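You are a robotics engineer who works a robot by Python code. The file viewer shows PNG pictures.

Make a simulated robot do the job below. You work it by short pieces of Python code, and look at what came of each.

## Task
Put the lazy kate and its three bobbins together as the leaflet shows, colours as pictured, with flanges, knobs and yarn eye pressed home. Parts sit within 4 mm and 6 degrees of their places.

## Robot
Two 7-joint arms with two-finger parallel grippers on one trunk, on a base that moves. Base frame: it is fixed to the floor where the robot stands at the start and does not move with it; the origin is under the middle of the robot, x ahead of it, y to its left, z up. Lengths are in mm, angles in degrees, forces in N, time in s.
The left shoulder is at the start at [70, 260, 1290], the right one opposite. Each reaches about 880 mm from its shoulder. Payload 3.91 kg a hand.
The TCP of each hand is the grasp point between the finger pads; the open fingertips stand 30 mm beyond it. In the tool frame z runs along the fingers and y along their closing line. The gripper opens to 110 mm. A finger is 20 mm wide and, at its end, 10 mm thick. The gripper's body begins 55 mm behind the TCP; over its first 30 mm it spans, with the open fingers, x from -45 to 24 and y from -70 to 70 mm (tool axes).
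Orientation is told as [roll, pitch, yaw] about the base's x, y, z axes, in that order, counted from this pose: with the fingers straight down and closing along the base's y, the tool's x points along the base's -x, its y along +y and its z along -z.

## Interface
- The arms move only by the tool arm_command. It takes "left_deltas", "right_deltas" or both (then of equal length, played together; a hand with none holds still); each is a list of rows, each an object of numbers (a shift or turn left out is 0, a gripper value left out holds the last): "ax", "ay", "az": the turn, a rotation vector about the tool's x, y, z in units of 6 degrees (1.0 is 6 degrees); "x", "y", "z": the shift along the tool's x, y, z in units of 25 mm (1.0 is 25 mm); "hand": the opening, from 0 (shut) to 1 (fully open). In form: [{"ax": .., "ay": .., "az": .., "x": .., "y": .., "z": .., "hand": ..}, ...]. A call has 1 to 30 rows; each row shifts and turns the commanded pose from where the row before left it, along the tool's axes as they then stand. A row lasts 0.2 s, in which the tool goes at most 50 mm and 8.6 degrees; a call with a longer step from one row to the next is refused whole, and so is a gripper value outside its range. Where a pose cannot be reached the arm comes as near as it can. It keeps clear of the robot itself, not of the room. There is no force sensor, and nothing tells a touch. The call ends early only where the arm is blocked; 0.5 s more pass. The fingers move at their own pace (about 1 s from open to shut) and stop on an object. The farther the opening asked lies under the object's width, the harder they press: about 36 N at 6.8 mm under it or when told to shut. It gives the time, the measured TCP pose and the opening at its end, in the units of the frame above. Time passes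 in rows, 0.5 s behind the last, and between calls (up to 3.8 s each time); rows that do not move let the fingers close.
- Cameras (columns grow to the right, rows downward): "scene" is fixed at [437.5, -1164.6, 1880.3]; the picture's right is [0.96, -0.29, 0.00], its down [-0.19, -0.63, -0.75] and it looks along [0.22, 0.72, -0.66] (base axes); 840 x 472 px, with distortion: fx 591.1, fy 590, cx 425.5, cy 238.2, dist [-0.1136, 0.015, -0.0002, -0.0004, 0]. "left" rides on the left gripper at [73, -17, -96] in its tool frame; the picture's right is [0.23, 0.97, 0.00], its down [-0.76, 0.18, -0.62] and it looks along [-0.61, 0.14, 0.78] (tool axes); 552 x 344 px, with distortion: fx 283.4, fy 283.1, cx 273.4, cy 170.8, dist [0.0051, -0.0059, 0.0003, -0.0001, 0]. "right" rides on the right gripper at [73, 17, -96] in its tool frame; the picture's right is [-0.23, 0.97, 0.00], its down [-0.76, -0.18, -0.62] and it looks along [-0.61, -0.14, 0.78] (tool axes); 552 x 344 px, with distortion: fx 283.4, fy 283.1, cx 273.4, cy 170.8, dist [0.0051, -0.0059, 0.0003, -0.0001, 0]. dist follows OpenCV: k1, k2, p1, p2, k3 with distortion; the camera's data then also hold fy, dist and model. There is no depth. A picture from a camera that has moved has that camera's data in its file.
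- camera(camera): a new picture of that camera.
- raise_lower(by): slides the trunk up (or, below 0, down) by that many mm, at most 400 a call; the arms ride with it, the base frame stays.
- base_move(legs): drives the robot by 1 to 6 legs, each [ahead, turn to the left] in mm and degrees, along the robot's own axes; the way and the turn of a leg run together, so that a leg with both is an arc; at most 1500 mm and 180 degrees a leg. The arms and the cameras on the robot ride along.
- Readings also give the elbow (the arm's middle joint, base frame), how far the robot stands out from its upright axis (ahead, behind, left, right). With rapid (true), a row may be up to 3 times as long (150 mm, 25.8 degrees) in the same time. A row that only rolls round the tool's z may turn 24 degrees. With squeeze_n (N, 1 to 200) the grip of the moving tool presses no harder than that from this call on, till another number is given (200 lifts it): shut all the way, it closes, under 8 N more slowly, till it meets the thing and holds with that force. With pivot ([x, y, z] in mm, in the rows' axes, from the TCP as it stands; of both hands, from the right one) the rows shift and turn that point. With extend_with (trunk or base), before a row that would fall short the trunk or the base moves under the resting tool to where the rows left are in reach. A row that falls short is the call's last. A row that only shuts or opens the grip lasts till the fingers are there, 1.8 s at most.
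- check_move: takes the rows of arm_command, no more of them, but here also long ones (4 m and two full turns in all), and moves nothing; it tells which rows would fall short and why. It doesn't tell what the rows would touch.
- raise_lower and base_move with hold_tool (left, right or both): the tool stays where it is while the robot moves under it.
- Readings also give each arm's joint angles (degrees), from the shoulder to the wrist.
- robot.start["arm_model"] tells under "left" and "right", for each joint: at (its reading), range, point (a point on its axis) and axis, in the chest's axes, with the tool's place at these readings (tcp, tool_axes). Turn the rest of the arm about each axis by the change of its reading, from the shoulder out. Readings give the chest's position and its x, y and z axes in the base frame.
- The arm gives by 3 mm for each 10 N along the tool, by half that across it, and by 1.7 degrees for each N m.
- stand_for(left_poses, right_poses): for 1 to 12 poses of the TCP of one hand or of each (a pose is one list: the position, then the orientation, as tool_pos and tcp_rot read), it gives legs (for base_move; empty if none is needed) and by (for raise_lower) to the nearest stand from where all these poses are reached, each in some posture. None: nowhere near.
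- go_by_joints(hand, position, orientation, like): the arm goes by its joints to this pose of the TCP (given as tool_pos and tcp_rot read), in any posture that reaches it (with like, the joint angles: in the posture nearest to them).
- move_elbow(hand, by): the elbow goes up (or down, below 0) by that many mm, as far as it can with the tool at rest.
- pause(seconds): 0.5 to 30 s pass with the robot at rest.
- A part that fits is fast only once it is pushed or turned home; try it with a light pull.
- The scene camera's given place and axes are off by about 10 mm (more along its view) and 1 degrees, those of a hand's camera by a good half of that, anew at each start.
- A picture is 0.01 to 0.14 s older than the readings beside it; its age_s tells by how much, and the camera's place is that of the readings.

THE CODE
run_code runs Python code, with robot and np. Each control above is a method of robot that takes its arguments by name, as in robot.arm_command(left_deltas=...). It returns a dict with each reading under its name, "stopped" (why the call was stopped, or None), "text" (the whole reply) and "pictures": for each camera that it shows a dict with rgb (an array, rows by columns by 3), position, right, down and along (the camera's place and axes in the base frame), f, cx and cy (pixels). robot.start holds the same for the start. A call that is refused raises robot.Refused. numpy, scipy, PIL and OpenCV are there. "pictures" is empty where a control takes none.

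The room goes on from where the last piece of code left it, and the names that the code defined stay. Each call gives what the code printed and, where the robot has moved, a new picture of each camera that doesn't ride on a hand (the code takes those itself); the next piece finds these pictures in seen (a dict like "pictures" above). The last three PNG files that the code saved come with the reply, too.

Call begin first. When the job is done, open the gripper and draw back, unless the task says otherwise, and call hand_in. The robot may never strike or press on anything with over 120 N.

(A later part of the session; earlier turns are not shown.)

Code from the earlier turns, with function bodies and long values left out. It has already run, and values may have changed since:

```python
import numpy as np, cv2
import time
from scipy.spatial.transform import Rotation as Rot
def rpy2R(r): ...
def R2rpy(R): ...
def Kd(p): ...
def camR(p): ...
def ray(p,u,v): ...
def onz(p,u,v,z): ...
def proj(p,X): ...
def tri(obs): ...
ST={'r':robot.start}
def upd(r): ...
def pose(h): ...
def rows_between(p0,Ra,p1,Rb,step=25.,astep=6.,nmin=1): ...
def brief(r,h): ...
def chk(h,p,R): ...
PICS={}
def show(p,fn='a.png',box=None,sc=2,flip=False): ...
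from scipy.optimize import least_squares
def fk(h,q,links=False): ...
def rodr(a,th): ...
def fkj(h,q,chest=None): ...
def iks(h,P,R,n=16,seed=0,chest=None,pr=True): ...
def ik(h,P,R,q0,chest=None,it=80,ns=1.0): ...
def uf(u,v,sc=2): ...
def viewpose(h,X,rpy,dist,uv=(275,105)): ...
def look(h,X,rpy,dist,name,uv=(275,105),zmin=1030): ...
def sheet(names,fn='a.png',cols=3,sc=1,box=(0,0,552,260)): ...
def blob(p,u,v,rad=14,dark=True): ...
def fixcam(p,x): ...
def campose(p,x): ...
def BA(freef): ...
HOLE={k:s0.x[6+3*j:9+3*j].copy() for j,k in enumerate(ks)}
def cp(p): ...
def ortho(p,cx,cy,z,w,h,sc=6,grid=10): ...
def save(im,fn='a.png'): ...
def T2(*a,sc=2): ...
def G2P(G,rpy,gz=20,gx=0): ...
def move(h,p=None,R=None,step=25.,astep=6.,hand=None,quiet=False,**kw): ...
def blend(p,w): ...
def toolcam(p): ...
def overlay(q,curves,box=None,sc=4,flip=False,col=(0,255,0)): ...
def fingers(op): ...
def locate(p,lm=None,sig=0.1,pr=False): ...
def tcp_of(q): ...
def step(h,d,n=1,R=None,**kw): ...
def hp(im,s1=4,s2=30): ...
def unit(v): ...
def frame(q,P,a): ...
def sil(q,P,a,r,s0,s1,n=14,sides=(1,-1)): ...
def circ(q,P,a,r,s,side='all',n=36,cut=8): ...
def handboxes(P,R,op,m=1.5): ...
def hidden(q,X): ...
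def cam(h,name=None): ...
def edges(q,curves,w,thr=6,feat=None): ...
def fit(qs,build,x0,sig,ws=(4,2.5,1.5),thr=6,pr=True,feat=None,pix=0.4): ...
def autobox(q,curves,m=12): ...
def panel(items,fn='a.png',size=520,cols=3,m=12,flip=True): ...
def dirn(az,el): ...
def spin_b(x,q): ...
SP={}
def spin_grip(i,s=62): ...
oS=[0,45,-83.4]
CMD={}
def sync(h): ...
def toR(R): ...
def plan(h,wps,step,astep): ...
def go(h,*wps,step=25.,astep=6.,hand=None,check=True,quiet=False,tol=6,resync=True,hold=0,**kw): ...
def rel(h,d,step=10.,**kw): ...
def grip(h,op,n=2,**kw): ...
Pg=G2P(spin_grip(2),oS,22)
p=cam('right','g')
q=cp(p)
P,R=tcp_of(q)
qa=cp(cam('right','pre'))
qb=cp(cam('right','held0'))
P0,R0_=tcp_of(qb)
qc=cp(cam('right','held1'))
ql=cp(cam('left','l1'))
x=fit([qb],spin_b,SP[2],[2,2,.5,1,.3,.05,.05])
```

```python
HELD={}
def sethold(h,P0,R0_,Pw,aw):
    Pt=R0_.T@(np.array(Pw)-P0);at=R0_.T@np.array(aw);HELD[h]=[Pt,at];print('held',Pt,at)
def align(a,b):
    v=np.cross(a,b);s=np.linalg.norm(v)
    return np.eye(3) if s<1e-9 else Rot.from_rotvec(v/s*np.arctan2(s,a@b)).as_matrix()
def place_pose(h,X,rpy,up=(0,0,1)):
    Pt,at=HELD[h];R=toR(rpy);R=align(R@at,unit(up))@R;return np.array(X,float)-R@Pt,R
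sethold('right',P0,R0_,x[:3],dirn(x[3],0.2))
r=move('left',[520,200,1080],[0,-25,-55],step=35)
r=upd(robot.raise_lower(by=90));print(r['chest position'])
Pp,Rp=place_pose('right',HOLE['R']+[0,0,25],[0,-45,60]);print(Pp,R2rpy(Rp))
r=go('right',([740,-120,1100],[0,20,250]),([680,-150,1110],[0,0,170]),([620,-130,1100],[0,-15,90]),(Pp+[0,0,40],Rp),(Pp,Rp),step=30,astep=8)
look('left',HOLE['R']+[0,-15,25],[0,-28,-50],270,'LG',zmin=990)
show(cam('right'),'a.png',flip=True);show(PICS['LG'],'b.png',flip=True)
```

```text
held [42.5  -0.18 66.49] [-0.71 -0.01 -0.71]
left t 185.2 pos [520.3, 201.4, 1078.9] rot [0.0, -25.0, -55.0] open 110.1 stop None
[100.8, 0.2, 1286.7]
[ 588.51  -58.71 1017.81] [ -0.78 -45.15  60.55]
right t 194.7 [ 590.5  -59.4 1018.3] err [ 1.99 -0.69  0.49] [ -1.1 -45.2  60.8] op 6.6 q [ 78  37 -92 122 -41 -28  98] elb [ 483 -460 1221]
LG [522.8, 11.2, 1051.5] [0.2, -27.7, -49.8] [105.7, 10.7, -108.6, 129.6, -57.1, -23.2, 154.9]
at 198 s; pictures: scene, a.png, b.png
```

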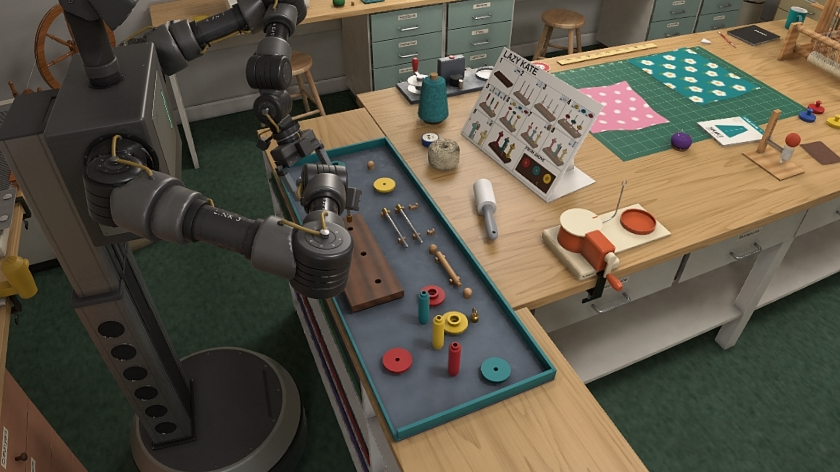

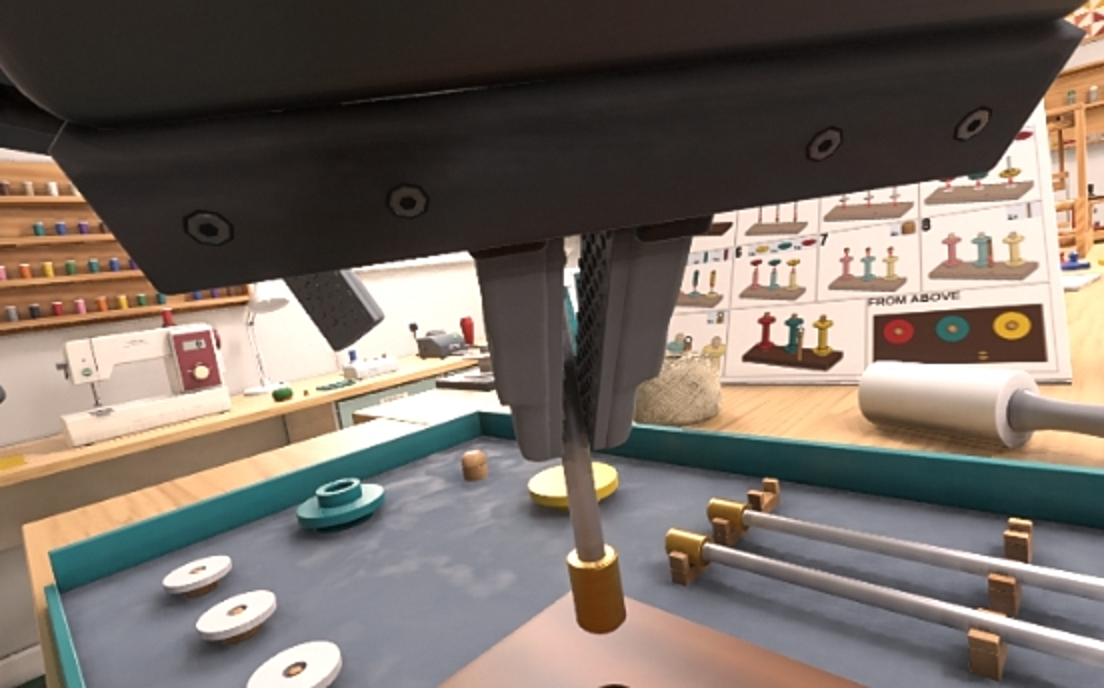

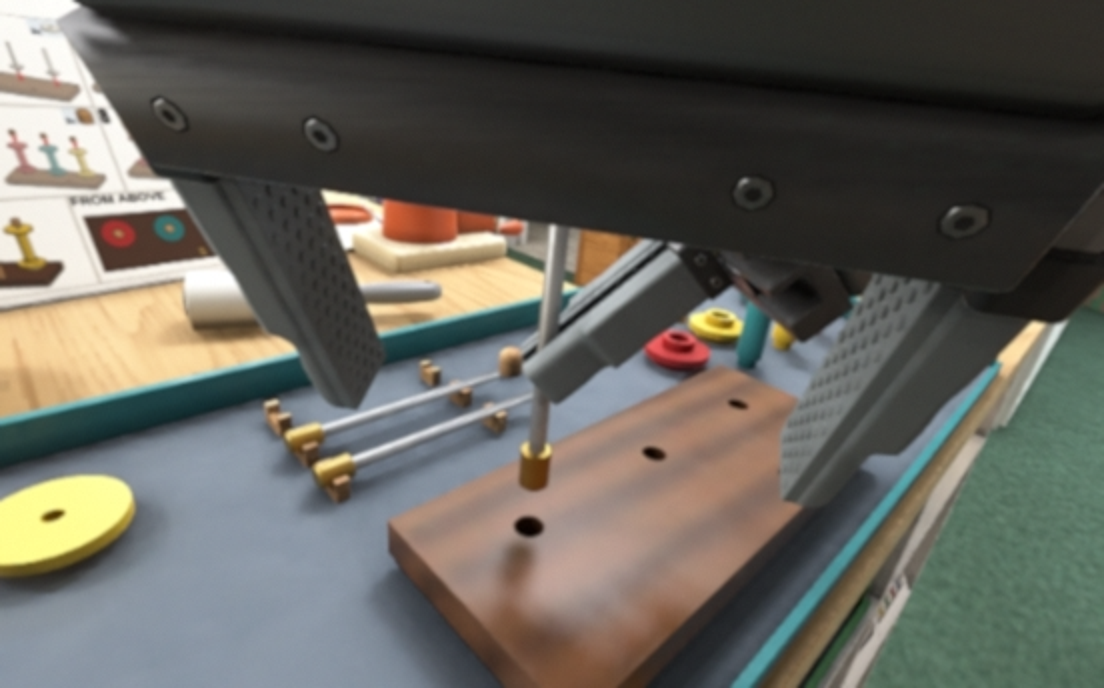

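```python
Z=np.array([0,0,1.])
def axis(x): return unit([np.tan(np.radians(x[3])),np.tan(np.radians(x[4])),1])
def tilts(a): return [np.degrees(np.arctan2(a[0],a[2])),np.degrees(np.arctan2(a[1],a[2]))]
def shifted(q,d):
    b=dict(q);dR=Rot.from_rotvec(np.radians(d[3:6])).as_matrix();b['position']=q['position']+d[:3];b['right'],b['down'],b['along']=(dR@camR(q)).T;return b
def loc(q,build,ws=(3,1.5),pr=True,thr=6,feat=None):
    """refine camera pose so that known world curves build(q) fit"""
    d=np.zeros(6);sig=np.array([.6,.6,.6,.06,.06,.06])
    for w in ws:
        b=shifted(q,d);C=build(b);X=np.vstack(C);e,N,ok=edges(b,C,w,thr,feat)
        s=least_squares(lambda d:np.r_[(((proj(shifted(q,d),X)-e)*N).sum(1)[ok])/.35,d/sig],d,loss='cauchy',f_scale=max(1,w/2),x_scale=sig);d=s.x
    if pr: print('loc',q['h'],d,'n',ok.sum(),'mad %.2f'%np.median(np.abs(s.fun[:-6])*.35))
    return shifted(q,d)
FREE=['R','T','Y','P']
def holes_b(q,part=None):
    C=[]
    for k in FREE:
        if ((HOLE[k]-q['position'])@q['along'])>30: C+=circ(q,HOLE[k],Z,7.27,0,'near' if k==part else 'all',36,-15)
    return C
def spinU(x,q):
    a=axis(x);P=np.array(x[:3]);own=q['h']=='right'
    C=sil(q,P,a,6.85,1,18,16)+circ(q,P,a,6.8,0,'near',24)+sil(q,P,a,3.7,26,50,10)
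    if not own: C+=sil(q,P,a,3.6,78,150,20)
    return C
def heldworld(q):
    P,R=tcp_of(q);Pt,at=HELD[q['h']];return np.r_[P+R@Pt,tilts(R@at)]
def meas_spin(k,build=None,fn='a.png'):
    build=build or spinU
    qr=loc(cp(cam('right')),lambda q:holes_b(q,k));ql=loc(cp(cam('left')),lambda q:holes_b(q,k))
    x0=heldworld(qr);print('pred',x0-np.r_[HOLE[k],0,0])
    x=fit([qr,ql],build,x0,[2,2,2,1.5,1.5],ws=(3,2,1.5));print('offset',x-np.r_[HOLE[k],0,0])
    panel([(q,build(x,q)[:5]+circ(q,HOLE[k],Z,7.27,0)) for q in(qr,ql)],fn,size=700)
    return x,qr,ql
r=rel('right',[0,0,-17])
x,qr,ql=meas_spin('R')
```

```text
right t 198.7 [ 590.   -59.4 1001.1] err [ 1.49 -0.69  0.29] [ -1.1 -45.1  60.8] op 6.6 q [ 76  37 -92 122 -40 -29  96] elb [ 482 -462 1210]
loc right [-0.16  0.26 -1.23 -0.    0.01  0.01] n 18 mad 0.11
loc left [-1.91  1.9   0.28 -0.03 -0.01  0.02] n 90 mad 0.46
pred [ 1.   -0.05  7.5  -0.19  0.13]
fit [598.53 -44.24 924.91  -0.45   0.38] sd [0.07 0.08 0.12 0.17 0.16] n [61, 77] mad 0.19
offset [ 0.64  0.07  9.12 -0.45  0.38]
at 199 s; pictures: scene, a.png
```

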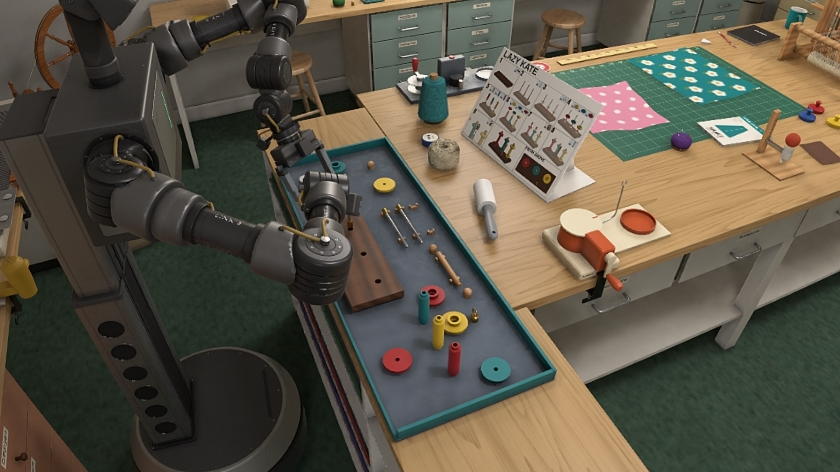

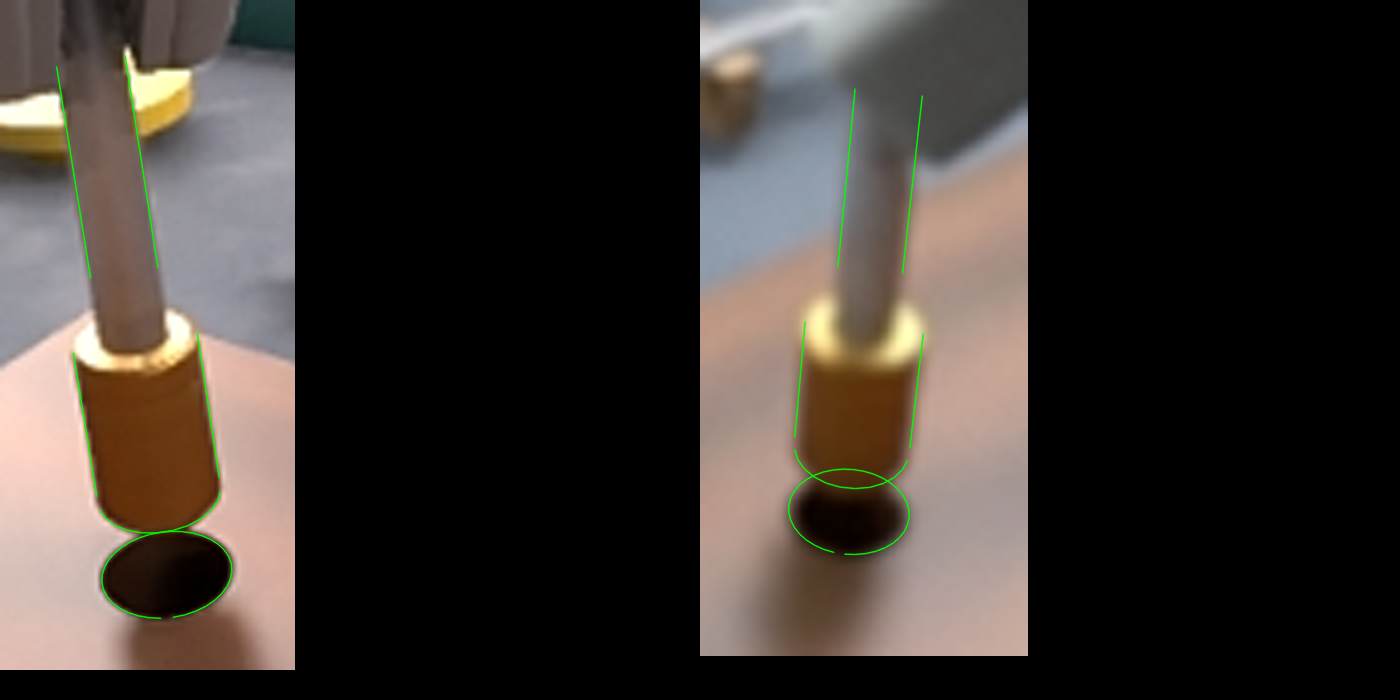

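```python
def correct(h,x,target,up=Z,gain=1.0,step=5,rot=True,**kw):
    A=align(axis(x),unit(up)) if rot else np.eye(3);P,R=CMD[h];X=np.array(x[:3])
    P2=A@(P-X)+X+(np.array(target)-X)*np.array([gain,gain,1])
    return go(h,(P2,A@R),step=step,resync=False,check=False,**kw)
r=correct('right',x,HOLE['R']+[0,0,4])
x,qr,ql=meas_spin('R')
```

```text
right t 199.6 [589.3 -60.6 995.1] err [ 0.83 -1.31 -0.57] [ -0.1 -45.5  60.1] op 6.6 q [ 74  37 -92 121 -38 -28  94] elb [ 478 -463 1203]
loc right [ 0.2   0.52  0.07  0.01 -0.    0.  ] n 18 mad 0.14
loc left [-1.69  1.61  0.19 -0.02 -0.01  0.01] n 90 mad 0.39
pred [-0.33 -0.47  3.03  0.16 -0.55]
fit [597.72 -43.99 919.62  -0.    -0.31] sd [0.08 0.08 0.12 0.16 0.15] n [60, 79] mad 0.23
offset [-0.17  0.32  3.83 -0.   -0.31]
at 200 s; pictures: scene, a.png
```

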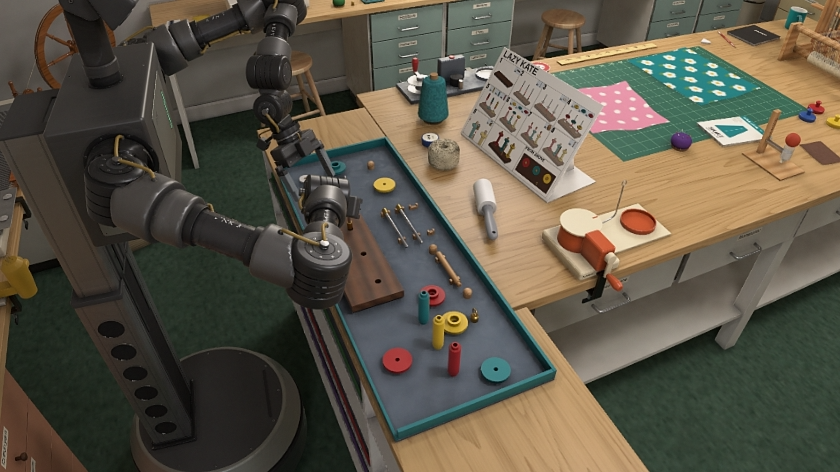

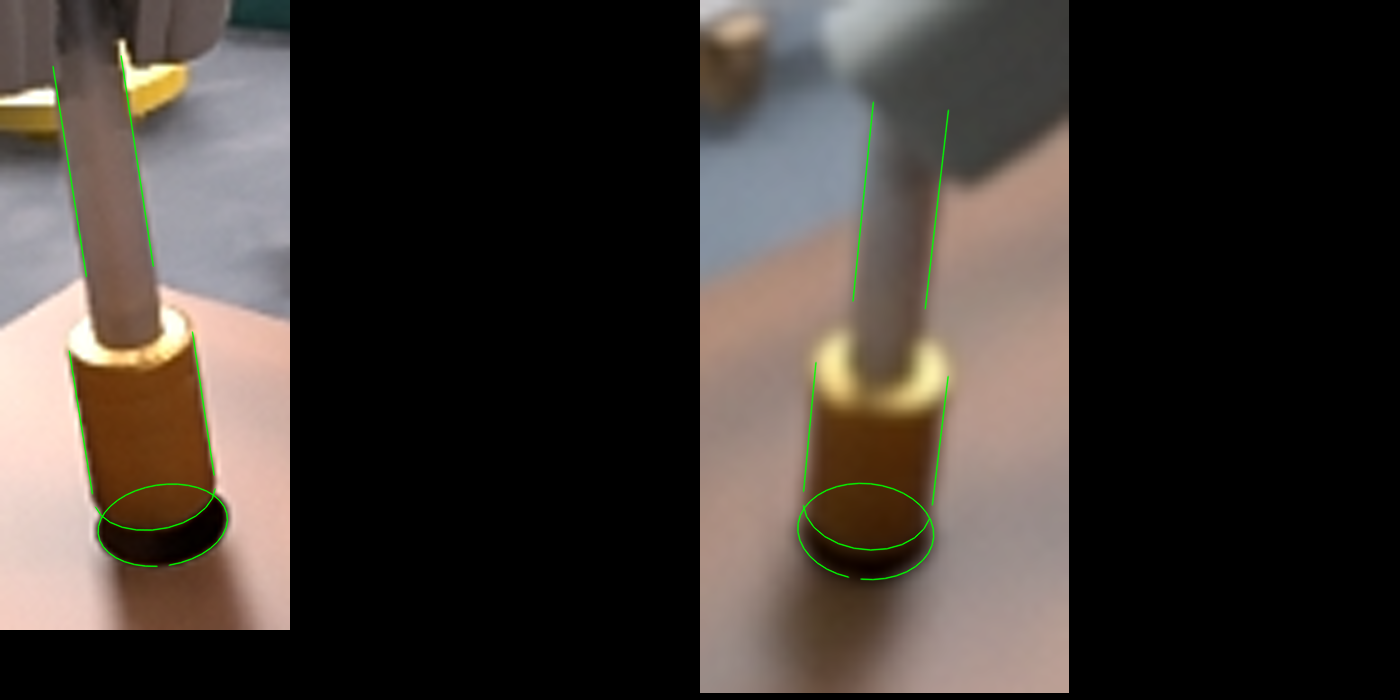

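```python
def snap(X,fn='a.png',m=45,size=600,qs=None):
    qs=qs or [cp(cam('right')),cp(cam('left'))]
    ims=[]
    for q in qs:
        u,v=proj(q,X)[0];d=(np.array(X)-q['position'])@q['along'];rad=m*283/d
        M=np.array([[-2*rad/size,0,u+rad],[0,-2*rad/size,v+rad]])
        ims.append(cv2.warpAffine(q['rgb'],M,(size,size),flags=cv2.INTER_CUBIC|cv2.WARP_INVERSE_MAP))
    im=np.hstack(ims)
    if fn: save(im,fn)
    return im
r=rel('right',[0.1,-0.3,-10],step=2);i1=snap(HOLE['R']+[0,0,12],None,35,500)
if r['right_tool_pos'][2]-CMD['right'][0][2]<2:
    r=rel('right',[0,0,-10],step=2)
i2=snap(HOLE['R']+[0,0,12],None,35,500);save(np.vstack([i1,i2]))
```

```text
right t 201.0 [589.7 -60.7 985.3] err [ 1.13 -1.11 -0.37] [ -0.2 -45.5  60.2] op 6.6 q [ 73  37 -92 120 -37 -29  92] elb [ 475 -466 1196]
right t 202.9 [588.7 -60.2 975.9] err [ 0.13 -0.61  0.23] [ -0.4 -45.6  60.3] op 6.6 q [ 71  37 -93 120 -36 -29  90] elb [ 473 -466 1187]
at 203 s; pictures: scene, a.png
```

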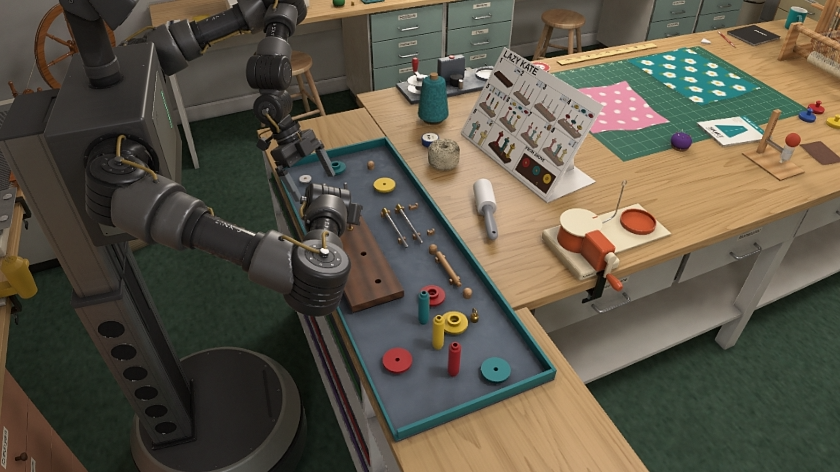

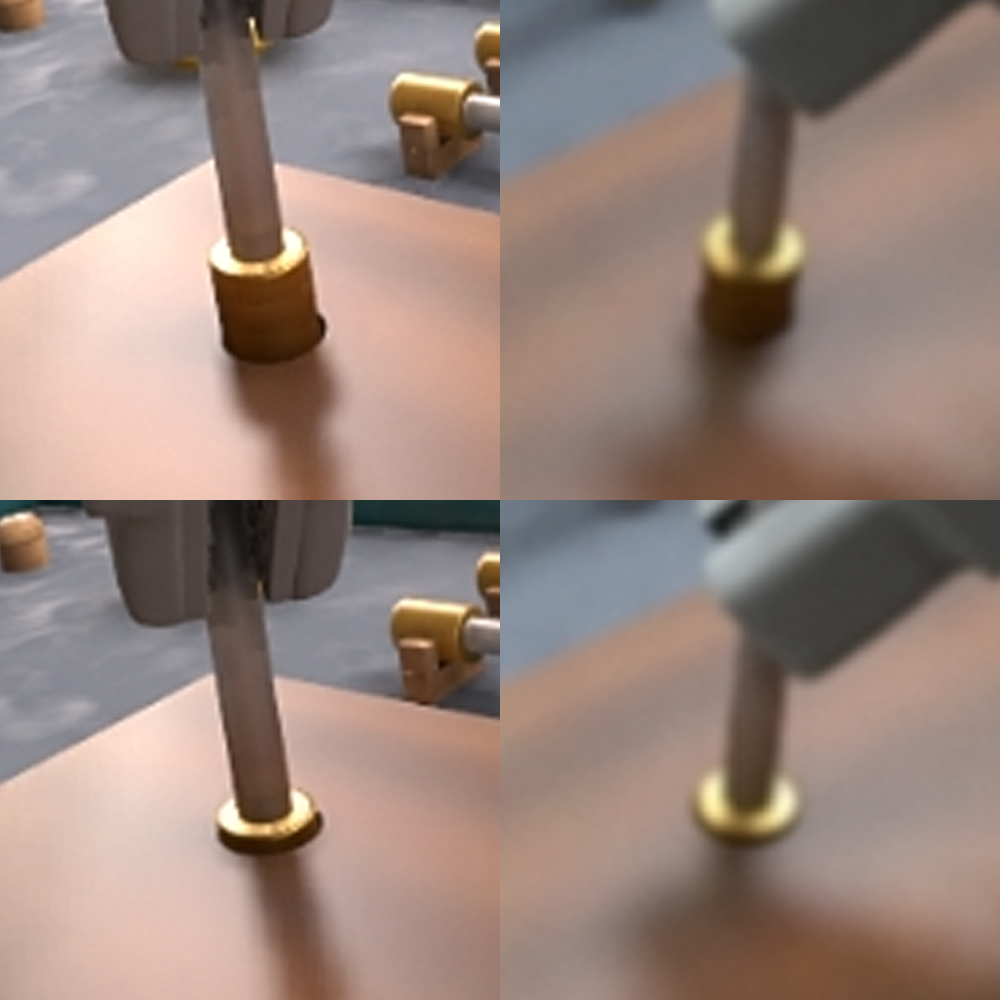

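```python
ims=[]
for i in range(3):
    r=rel('right',[0,0,-2.5],step=1.25);ims.append(snap(HOLE['R']+[0,0,8],None,25,400))
save(np.vstack(ims))
```

```text
right t 203.5 [588.5 -60.  975.1] err [-0.07 -0.41  1.93] [ -0.4 -45.6  60.3] op 6.6 q [ 71  37 -93 119 -36 -29  90] elb [ 472 -463 1184]
right t 204.1 [588.3 -60.3 974.4] err [-0.27 -0.71  3.73] [ -0.6 -45.6  60.3] op 6.6 q [ 71  37 -93 119 -35 -30  89] elb [ 473 -465 1181]
right t 204.7 [588.2 -60.3 974.3] err [-0.37 -0.71  6.13] [ -0.6 -45.7  60.3] op 6.6 q [ 71  37 -92 119 -35 -30  89] elb [ 473 -465 1181]
t: 204.7
left_tool_pos: [522.2, 10.8, 1051.7]
left_tcp_rot: [0.3, -27.7, -49.8]
left_opening: 110.1
left_joint angles: [105.7, 10.7, -108.6, 129.6, -57.0, -23.2, 154.9]
left_elbow: [535.6, 298.8, 1383.2]
right_tool_pos: [588.2, -60.3, 974.3]
right_tcp_rot: [-0.6, -45.7, 60.3]
right_opening: 6.6
right_joint angles: [70.8, 37.1, -92.5, 119.1, -35.2, -29.5, 89.2]
right_elbow: [473.4, -465.2, 1180.8]
right joints allow a turn about the tool's z of: [80.0, -270.0]
trunk travel left (down, up): [-800.0, 140.0]
robot x, y, heading: [99.7, 0.0, -0.2]
stands out: [526.0, 284.0, 380.0, 530.0]
chest position: [99.0, -0.9, 1289.2]
chest axes: [[1.0, 0.0, 0.0005], [0.0, 1.0, 0.0004], [-0.0005, -0.0004, 1.0]]
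Traceback (most recent call last):
  File "code40", line 4, in <module>
    r=rel('right',[0,0,-2.5],step=1.25);ims.append(snap(HOLE['R']+[0,0,8],None,25,400))
  File "code33", line 32, in rel
    kw.setdefault('check',False);return go(h,(CMD[h][0]+np.array(d,float),None),step=step,resync=False,**kw)
                                        ~~^^^^^^^^^^^^^^^^^^^^^^^^^^^^^^^^^^^^^^^^^^^^^^^^^^^^^^^^^^^^^^^^^^
  File "code33", line 29, in go
    print(r['text']);sync(h);raise RuntimeError('move short %.1f mm %.1f deg'%(e,ea))
                             ^^^^^^^^^^^^^^^^^^^^^^^^^^^^^^^^^^^^^^^^^^^^^^^^^^^^^^^^
RuntimeError: move short 6.2 mm 0.6 deg
at 205 s; pictures: scene
```

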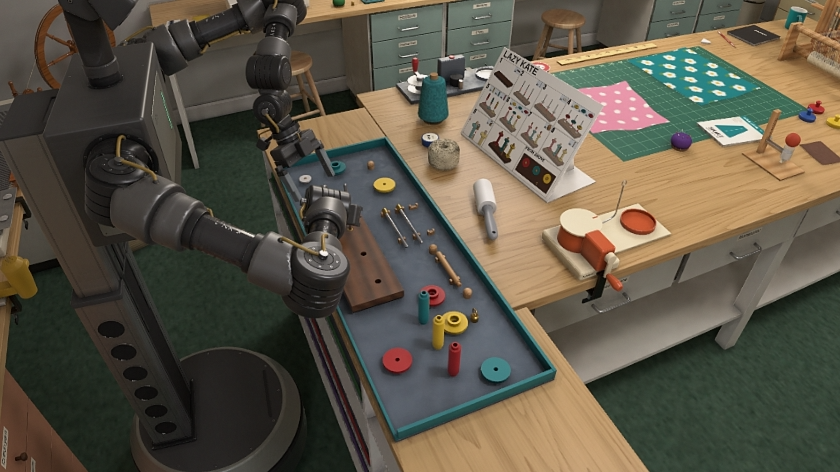

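```python
ims.append(snap(HOLE['R']+[0,0,8],None,25,400))
for i in range(2):
    r=rel('right',[0,0,2.5],step=2.5,tol=12)
ims.append(snap(HOLE['R']+[0,0,8],None,25,400))
save(np.vstack([np.hstack(ims[:2]),np.hstack(ims[2:])]))
```

```text
right t 205.1 [588.3 -60.3 974.4] err [ 0.48  0.89 -1.57] [ -0.5 -45.7  60.3] op 6.6 q [ 71  37 -92 119 -35 -30  89] elb [ 473 -465 1181]
right t 205.7 [588.4 -60.  974.5] err [ 0.58  1.19 -3.97] [ -0.6 -45.6  60.3] op 6.6 q [ 71  37 -92 119 -36 -30  90] elb [ 473 -465 1181]
at 206 s; pictures: scene, a.png
```

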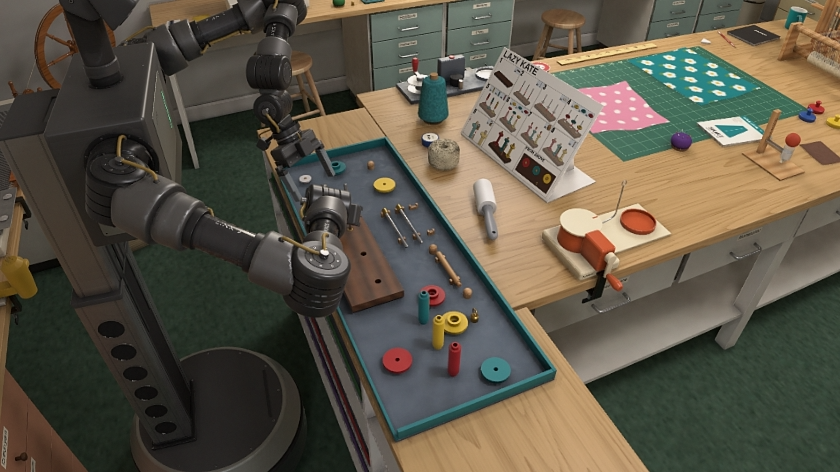

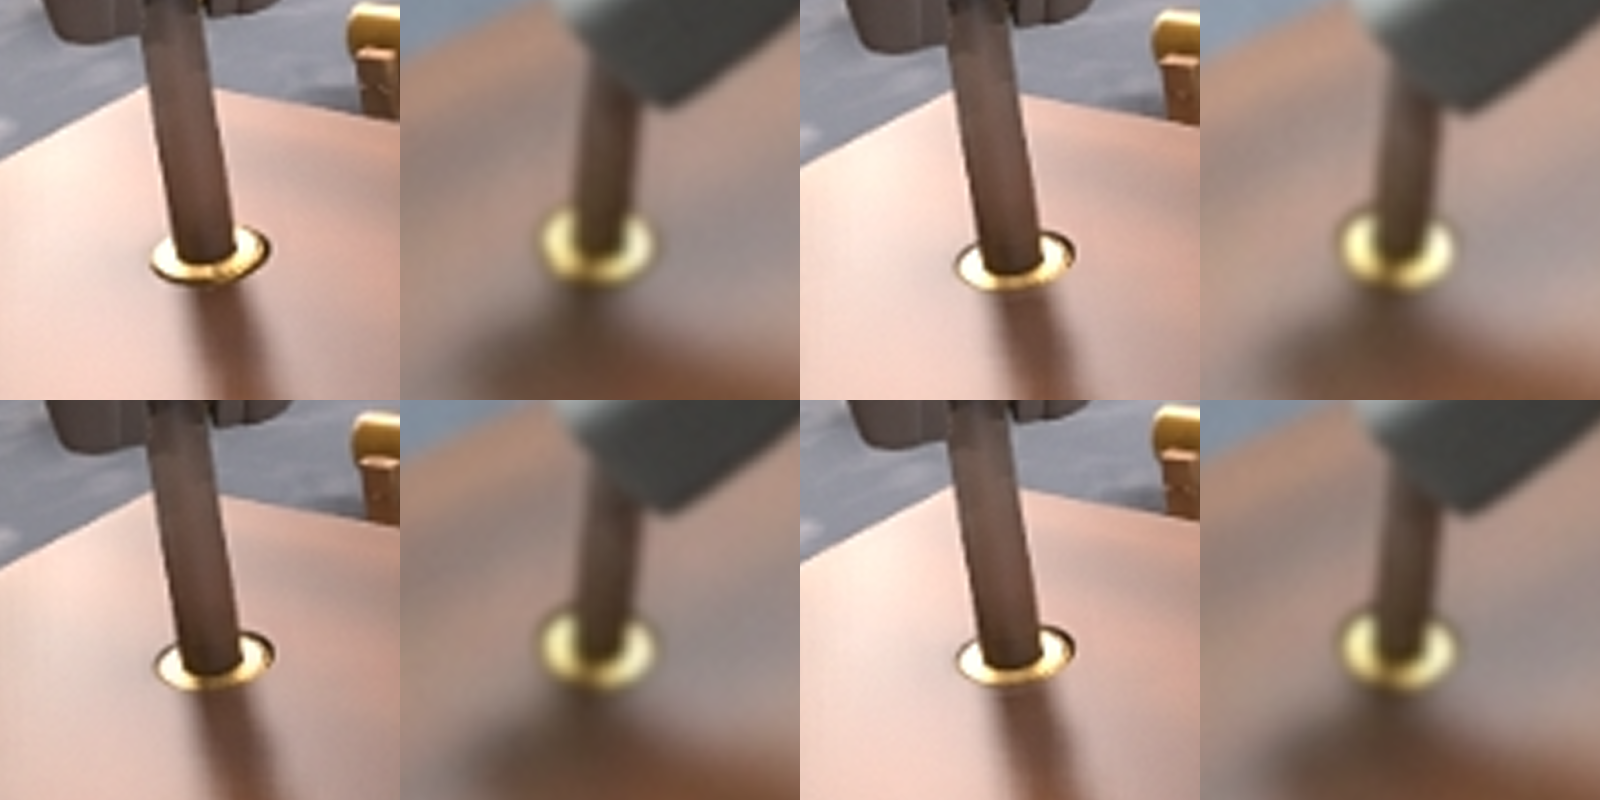

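```python
grip('right',30);sync('right')
P,R=CMD['right'];back=-R[:,2];back[2]=0;back=unit(back)
r=go('right',(P+back*50+[0,0,10],None),step=12)
def rodU(x,q):
    a=axis(x);P=np.array(x[:3]);return sil(q,P,a,3.6,6,135,40)
FREE=['T','Y','P']
qr=cp(cam('right'));ql=cp(cam('left'))
x=fit([qr,ql],rodU,[*HOLE['R'],0,0],[1,1,.01,1,1]);print(x[:3]-HOLE['R'])
panel([(q,rodU(x,q)) for q in (qr,ql)],size=700)
```

```text
right opening 29.8 None
right t 208.5 [ 563.6 -103.9  983.8] err [ 1.43 -0.9   0.41] [  0.2 -45.4  59.8] op 29.8 q [ 72  45 -93 126 -36 -28  90] elb [ 446 -506 1195]
fit [597.82 -44.65 915.79   0.19  -0.2 ] sd [0.15 0.14 0.01 0.14 0.13] n [46, 75] mad 0.26
[-0.08 -0.33 -0.  ]
at 208 s; pictures: scene, a.png
```

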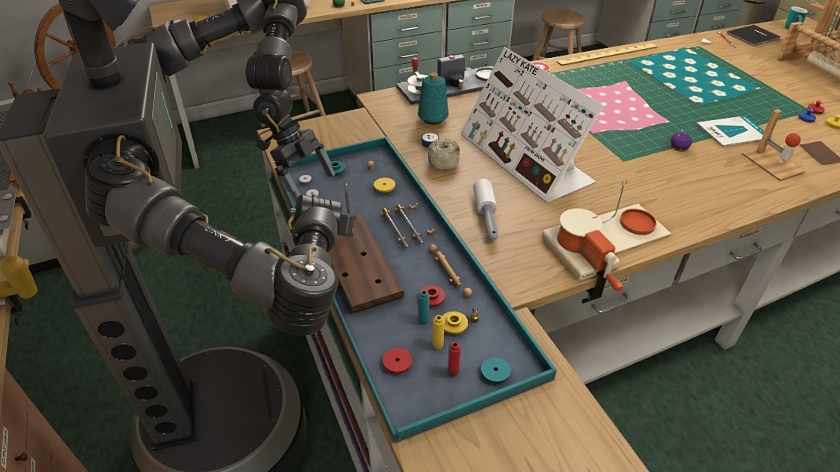

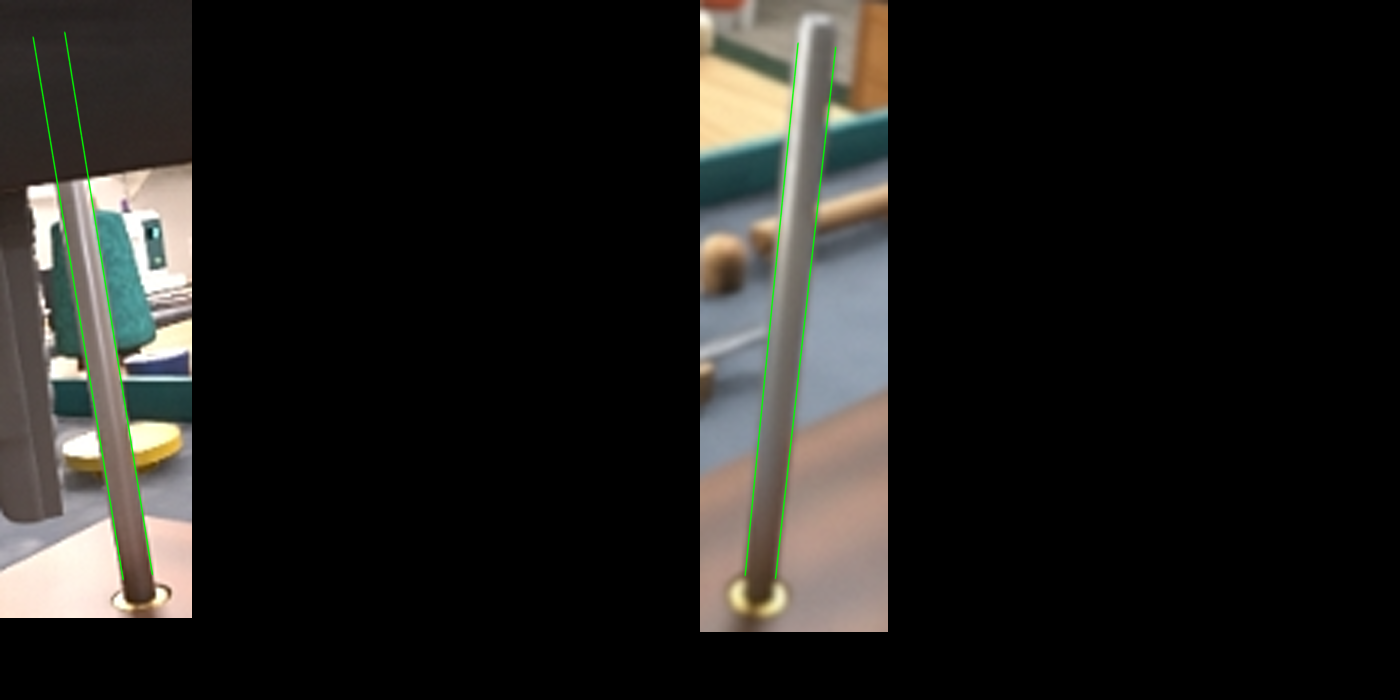

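```python
def colm(c,z0,z1,r): return [(c[0],c[1],z,r) for z in np.linspace(z0+r*.3,z1-r*.7,max(2,int((z1-z0)/8)))]
def ring(c,z,R,r=5): return [(c[0]+(R-r)*np.cos(t),c[1]+(R-r)*np.sin(t),z,r) for t in np.linspace(0,2*np.pi,20,endpoint=False)]
def seg(a,b,r,st=8): a=np.array(a,float);b=np.array(b,float);return [(*(a+(b-a)*t),r) for t in np.linspace(0,1,max(2,int(np.linalg.norm(b-a)/st)))]
PART=dict(coreT=(692.3,-365.4),coreY=(701,-440.2),coreR=(709.4,-514.9),lowR=(730.1,-307.4),lowY=(751.6,-397.3),lowT=(615.3,254.5),upR=(607.9,-459.1),upT=(793.2,-541.1),upY=(731.8,132.9),knobA=(811.6,-320.4),knobB=(781,-157.2),knobC=(719.3,242),eye=(801.1,-392.6),w1=(540.8,80),w2=(532.1,155),w3=(523.4,230.5))
OB={}
for k,c in PART.items():
    if k[:4]=='core': OB[k]=colm(c,886,982,12)
    elif k[:3]=='low': OB[k]=ring(c,897,32)+ring(c,906,14)
    elif k[:2]=='up': OB[k]=ring(c,898,32)
    elif k[:4]=='knob': OB[k]=colm(c,886,912,10)
    elif k=='eye': OB[k]=colm(c,886,925,9)
    else: OB[k]=ring(c,896,18,3)
OB['post']=seg((786.5,-177,903),(800.7,-297,903),7)
for i in(0,1): OB['sp%d'%i]=seg(SP[i][:3],SP[i][:3]+160*dirn(-83.4,0),4)
OB['rodR']=colm(HOLE['R'],916,1057,4)
eu=unit(HOLE['R']-HOLE['Y']);eu[2]=0;ev=np.array([eu[1],-eu[0],0])   # eu along row (left), ev away from robot
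cFR=np.array([902.9,-586.1,913.]);cFL=np.array([784,338,913.]);cNR=cFR-ev*345;cNL=cFL-ev*345
cFL=cFR+eu*925;cNL=cNR+eu*925
OB['rim']=seg(cFR,cFL,5)+seg(cFR,cNR,5)+seg(cFL,cNL,5)+seg(cNR-[0,0,14],cNL-[0,0,14],5)
OB['kate']=[(*(HOLE['T']+eu*a+ev*b-[0,0,6]),6) for a in np.arange(-142,143,11.8) for b in np.arange(-72,36,11.8)]
OB['far']=colm((905,195),900,985,45)+colm((955,450),900,1090,45)+seg((930,-90,915),(975,70,925),25)
def dbox(X,lo,hi): return np.linalg.norm(np.maximum(np.maximum(lo-X,X-hi),0),axis=1)
def dcap(X,a,b,r):
    a=np.array(a,float);b=np.array(b,float);t=np.clip((X-a)@(b-a)/((b-a)@(b-a)+1e-9),0,1);return np.linalg.norm(X-a-t[:,None]*(b-a),axis=1)-r
def hand_d(h,P,R,op,X,pts=None):
    T=(X-P)@R;s=1 if h=='right' else -1;d={}
    d['finger']=np.min([dbox(T*[1,sg,1],np.array([-10,op/2,z0]),np.array([10,op/2+t,z1])) for sg in(1,-1) for z0,z1,t in((0,30,10),(-56,4,17))],0)
    d['body']=np.minimum(dbox(T,np.array([-24,-70,-115]),np.array([24,70,-55])),dbox(T,np.array([-45,-70,-115]),np.array([24,70,-55])))
    d['cam']=np.minimum(dcap(T,[79,20*s,-108],[86,22*s,-118],21),dcap(T,[45,10*s,-135],[80,20*s,-125],8))
    d['wrist']=dcap(T,[0,0,-140],[0,0,-190],55)
    if pts is not None:
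        d['arm']=np.min([dcap(X,pts[5],pts[4],60),dcap(X,pts[4],pts[3],52),dcap(X,pts[3],pts[2],68)],0)
    return d
def arm_spheres(h,P=None,R=None,op=None,q=None):
    if P is None: P,R=pose(h);op=ST['r'][h+'_opening'];q=ST['r'][h+'_joint angles']
    s=1 if h=='right' else -1;L=[]
    for sg in(1,-1): L+=seg([0,sg*(op/2+6),22],[0,sg*(op/2+8),-55],13)
    for x_ in(0,-22): L+=seg([x_,-50,-75],[x_,50,-75],30,15)
    L+=[(83,21*s,-113,24)]+seg([0,0,-120],[0,0,-190],55,20)
    L=np.array(L);L[:,:3]=L[:,:3]@R.T+P;pts=fkj(h,q)[3]
    return list(map(tuple,L))+seg(pts[5],pts[4],60,25)+seg(pts[4],pts[3],52,25)+seg(pts[3],pts[2],68,25)
def clear(h,wps,op=None,skip=(),extra=None,pr=True,start=None):
    o='left' if h=='right' else 'right';ob={k:v for k,v in OB.items() if k not in skip};ob['other']=arm_spheres(o)
    nm=sum([[k]*len(v) for k,v in ob.items()],[]);A=np.vstack([np.array(v) for v in ob.values()]);X,rr=A[:,:3],A[:,3]
    P,R=start or pose(h);op=ST['r'][h+'_opening'] if op is None else op;q=np.array(ST['r'][h+'_joint angles']);out=[]
    for w in wps:
        P1=P if w[0] is None else np.array(w[0],float);R1=R if w[1] is None else toR(w[1]);rv=Rot.from_matrix(R.T@R1).as_rotvec()
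        n=int(max(2,np.linalg.norm(P1-P)/12,np.degrees(np.linalg.norm(rv))/5));best={}
        for t in np.linspace(0,1,n+1)[1:]:
            Pp=P+(P1-P)*t;Rr=R@Rot.from_rotvec(rv*t).as_matrix();q,e,m=ik(h,Pp,Rr,q,it=6,ns=0);pts=fkj(h,q)[3]
            d=hand_d(h,Pp,Rr,op,X,pts)
            if extra:
                d['load']=np.min([dcap((X-Pp)@Rr,*c) for c in extra],0)
            for part,v in d.items():
                v=v-rr;i=v.argmin()
                if part not in best or v[i]<best[part][0]: best[part]=(v[i],nm[i])
        out.append(best);P,R=P1,R1
        if pr: print('  clr',' '.join('%s:%.0f(%s)'%(k,*v) for k,v in best.items()))
    return min(v[0] for b in out for v in b.values())
def safe(h,*wps,margin=8,skip=(),extra=None,pr=False,**kw):
    op=kw.get('hand');op0=ST['r'][h+'_opening']
    c=clear(h,wps,op0 if op is None else max(op,op0),skip,extra,pr)
    if c<margin:
        if not pr: clear(h,wps,op0 if op is None else max(op,op0),skip,extra,True)
        raise RuntimeError('clearance %.1f'%c)
    return go(h,*wps,**kw)
Pg=G2P(spin_grip(1),oS,22)
wps=[([560,-200,1120],[0,-20,90]),([670,-200,1130],[0,0,180]),([745,-120,1060],[0,25,250]),(Pg+[0,0,60],oS),(Pg,oS)]
t0=time.time();print(clear('right',wps,26,skip=['sp1']),time.time()-t0)
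```

```text
clr finger:45(rodR) body:46(other) cam:96(rim) wrist:108(other) arm:129(other)
  clr finger:133(rodR) body:153(other) cam:219(coreT) wrist:198(other) arm:222(other)
  clr finger:119(knobB) body:113(rodR) cam:205(rodR) wrist:167(rodR) arm:198(rodR)
  clr finger:47(sp0) body:69(rim) cam:161(rodR) wrist:108(knobB) arm:139(knobB)
  clr finger:8(sp0) body:17(rim) cam:127(rim) wrist:49(knobB) arm:80(knobB)
7.915980964802049 0.49571704864501953
at 208 s; pictures: none, as the robot has not moved
```

```python
def pick_spin(i):
    Pg=G2P(spin_grip(i),oS,22)
    r=go('right',(Pg+[0,0,12],oS),step=15)
    q=cp(cam('right'));x=fit([q],spin_b,SP[i],[2,2,.3,1,.3,.05,.05])
    d=np.r_[x[:2]-SP[i][:2],0];d=ev*(d@ev);print('lateral',d)
    r=go('right',(Pg+d*.6,oS),step=6)
    grip('right',0);qb=cp(cam('right','held0'));P0,R0_=tcp_of(qb);print(P0-Pg,R2rpy(R0_))
    r=rel('right',[0,0,15],step=5);r=rel('right',[0,0,45],step=15);qc=cp(cam('right'))
    x=fit([qb],spin_b,SP[i],[2,2,.5,1,.3,.05,.05]);sethold('right',P0,R0_,x[:3],dirn(x[3],0.2));OB.pop('sp%d'%i)
    save(np.hstack([overlay(q,[],(180,0,380,230),3) for q in (qb,qc)]))
r=safe('right',*wps[:2],step=30,astep=8,hand=26)
r=upd(robot.raise_lower(by=-40))
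r=safe('right',*wps[2:4],step=30,astep=8)
pick_spin(1)
```

```text
right t 212.5 [ 670.4 -197.7 1129.1] err [ 0.4  2.3 -0.9] [   0.3   -0.1 -179.7] op 25.3 q [ 118   20 -120   90  -70   26  -22] elb [ 501 -363 1449]
right t 216.9 [751.8 -47.8 977.1] err [ 0.77  1.73 -0.86] [  0.1  45.1 -83.3] op 25.3 q [  94   15 -124   63  -18   44 -112] elb [ 542 -336 1260]
right t 218.8 [752.8 -50.2 930.4] err [ 1.77 -0.67  0.44] [  0.2  44.9 -83.3] op 25.3 q [  89   14 -125   58  -16   44 -114] elb [ 542 -322 1226]
fit [742.01  28.05 902.21 -83.85   0.19   3.22   6.81] sd [0.14 0.22 0.3  0.12 0.31 0.07 0.05] n [53] mad 0.31
lateral [0. 0. 0.]
right t 219.8 [752.1 -50.8 917.8] err [ 1.07 -1.27 -0.16] [  0.1  44.9 -83.3] op 25.3 q [  88   13 -125   57  -16   44 -114] elb [ 543 -319 1216]
right opening 6.9 None
[ 0.64 -1.64 -0.75] [  0.43  45.37 -83.19]
right t 221.9 [751.  -51.9 932.3] err [-0.03 -2.37 -0.66] [  0.3  45.4 -83.1] op 6.9 q [  89   14 -125   59  -16   44 -114] elb [ 540 -328 1228]
right t 223.0 [751.5 -51.3 977.2] err [ 0.47 -1.77 -0.76] [  0.4  45.3 -83.2] op 6.9 q [  94   16 -123   63  -18   44 -112] elb [ 542 -337 1258]
fit [742.5   27.   902.28 -83.98   0.25   3.02   6.83] sd [0.23 0.32 0.5  0.31 0.3  0.09 0.06] n [36] mad 0.39
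held [44.68 -0.34 66.5 ] [-0.7  -0.01 -0.71]
at 223 s; pictures: scene, a.png
```

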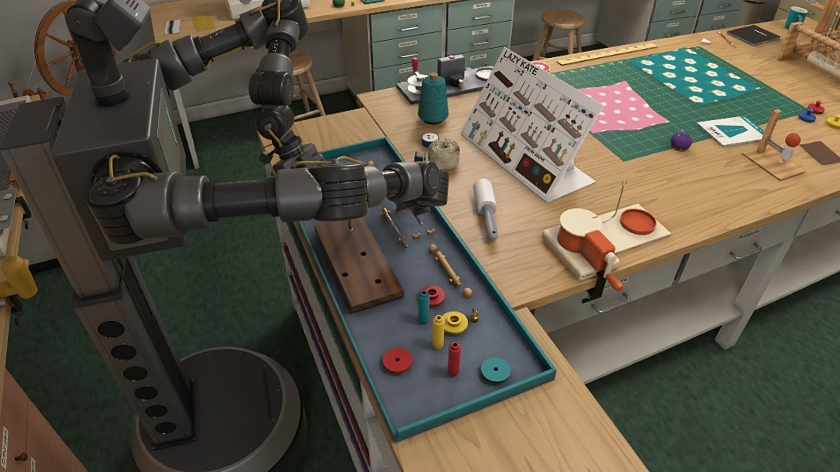

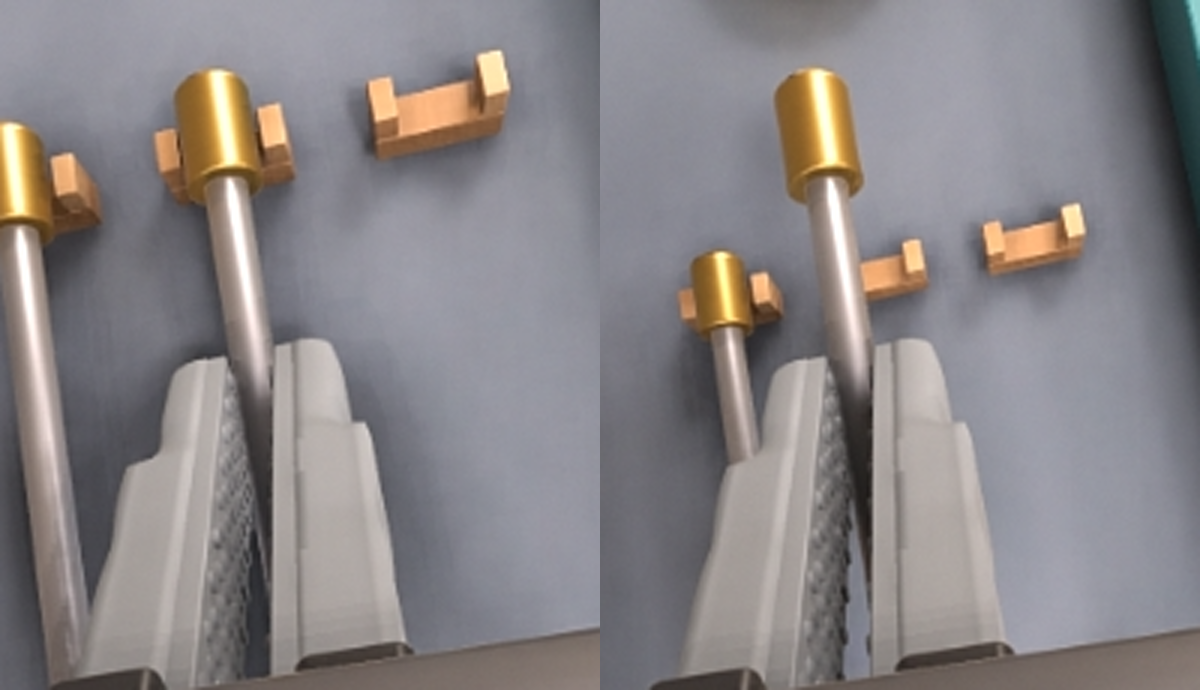

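```python
def load(h,s0,s1,r):
    Pt,at=HELD[h];return [(Pt+at*s0,Pt+at*s1,r)]
def look2(h,X,rpy,dist,name='LG',uv=(275,105),via=(),margin=15,**kw):
    P=viewpose(h,X,rpy,dist,uv);safe(h,*via,(P,rpy),margin=margin,step=30,astep=8,**kw);upd(robot.pause(seconds=0.5));return cp(cam(h,name))
r=upd(robot.raise_lower(by=40))
Pp,Rp=place_pose('right',HOLE['T']+[0,0,25],[0,-45,60])
r=safe('right',([735,-150,1130],[0,20,250]),([690,-200,1140],[0,0,170]),([630,-220,1110],[0,-15,90]),(Pp+[0,0,40],Rp),(Pp,Rp),step=30,astep=8,extra=load('right',0,160,7),pr=True)
look2('left',HOLE['T']+[0,-10,25],[0,-28,-48],280,pr=True)
r=rel('right',[0,0,-16])
x,qr,ql=meas_spin('T')
```

```text
clr finger:94(sp0) body:94(rodR) cam:180(rodR) wrist:149(rodR) arm:180(rodR) load:96(knobB)
  clr finger:160(rodR) body:163(rodR) cam:253(rodR) wrist:223(rodR) arm:228(other) load:156(knobB)
  clr finger:158(rodR) body:169(rodR) cam:205(coreT) wrist:228(rodR) arm:231(other) load:111(kate)
  clr finger:77(rodR) body:104(other) cam:147(kate) wrist:162(other) arm:187(other) load:58(kate)
  clr finger:75(kate) body:104(rodR) cam:108(kate) wrist:149(kate) arm:180(kate) load:18(kate)
right t 232.3 [ 599.7 -157.3 1024.3] err [-1.67 -1.18  4.79] [ -0.7 -44.1  60.6] op 6.9 q [ 83  51 -98 123 -36 -16  90] elb [ 430 -536 1255]
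  clr finger:7(rodR) body:38(other) cam:145(other) wrist:86(other) arm:125(other)
Traceback (most recent call last):
  File "code45", line 9, in <module>
    look2('left',HOLE['T']+[0,-10,25],[0,-28,-48],280,pr=True)
    ~~~~~^^^^^^^^^^^^^^^^^^^^^^^^^^^^^^^^^^^^^^^^^^^^^^^^^^^^^
  File "code45", line 5, in look2
    P=viewpose(h,X,rpy,dist,uv);safe(h,*via,(P,rpy),margin=margin,step=30,astep=8,**kw);upd(robot.pause(seconds=0.5));return cp(cam(h,name))
                                ~~~~^^^^^^^^^^^^^^^^^^^^^^^^^^^^^^^^^^^^^^^^^^^^^^^^^^^
  File "code43", line 66, in safe
    raise RuntimeError('clearance %.1f'%c)
RuntimeError: clearance 7.3
at 232 s; pictures: scene
```

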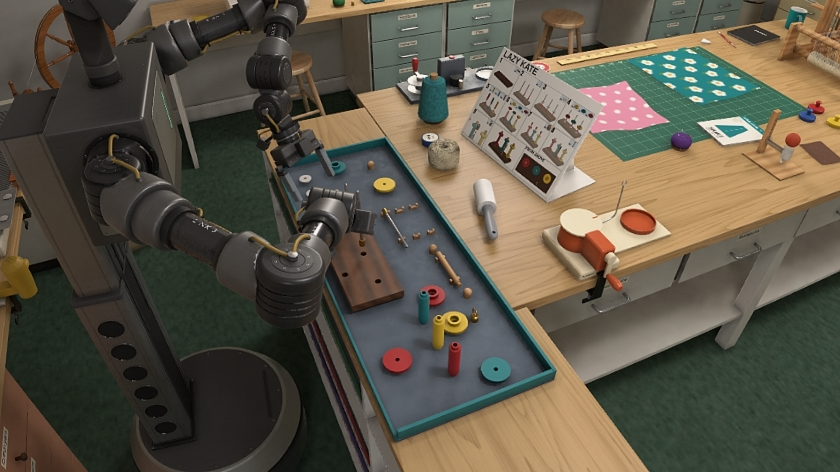

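```python
r=upd(robot.pause(seconds=1));print(r['right_tool_pos'],r['right_tcp_rot'],CMD['right'][0],r['chest position'],r['trunk travel left (down, up)'])
for yw,d in((-48,320),(-44,310),(-44,330)):
    o=[0,-25,yw];P=viewpose('left',HOLE['T']+[0,-10,25],o,d,(290,105));print(yw,d,P);clear('left',[(P,o)]);print(chk('left',P,o)[:60])
```

```text
[600.8, -157.5, 1021.7] [-0.7, -44.1, 60.6] [ 601.37 -156.12 1019.51] [100.1, -1.4, 1291.5] [-800.0, 140.0]
-48 320 [ 495.77  -77.04 1091.9 ]
  clr finger:33(rodR) body:73(other) cam:170(other) wrist:116(other) arm:157(other)
every row is in reach
-44 310 [ 497.13  -89.28 1085.45]
  clr finger:30(rodR) body:61(other) cam:157(other) wrist:103(other) arm:144(other)
every row is in reach
-44 330 [ 484.24  -81.05 1098.34]
  clr finger:42(rodR) body:80(other) cam:175(other) wrist:122(other) arm:163(other)
left hand would fall short: row 3 (row 3: joint 5, 7 at its
at 233 s; pictures: scene
```

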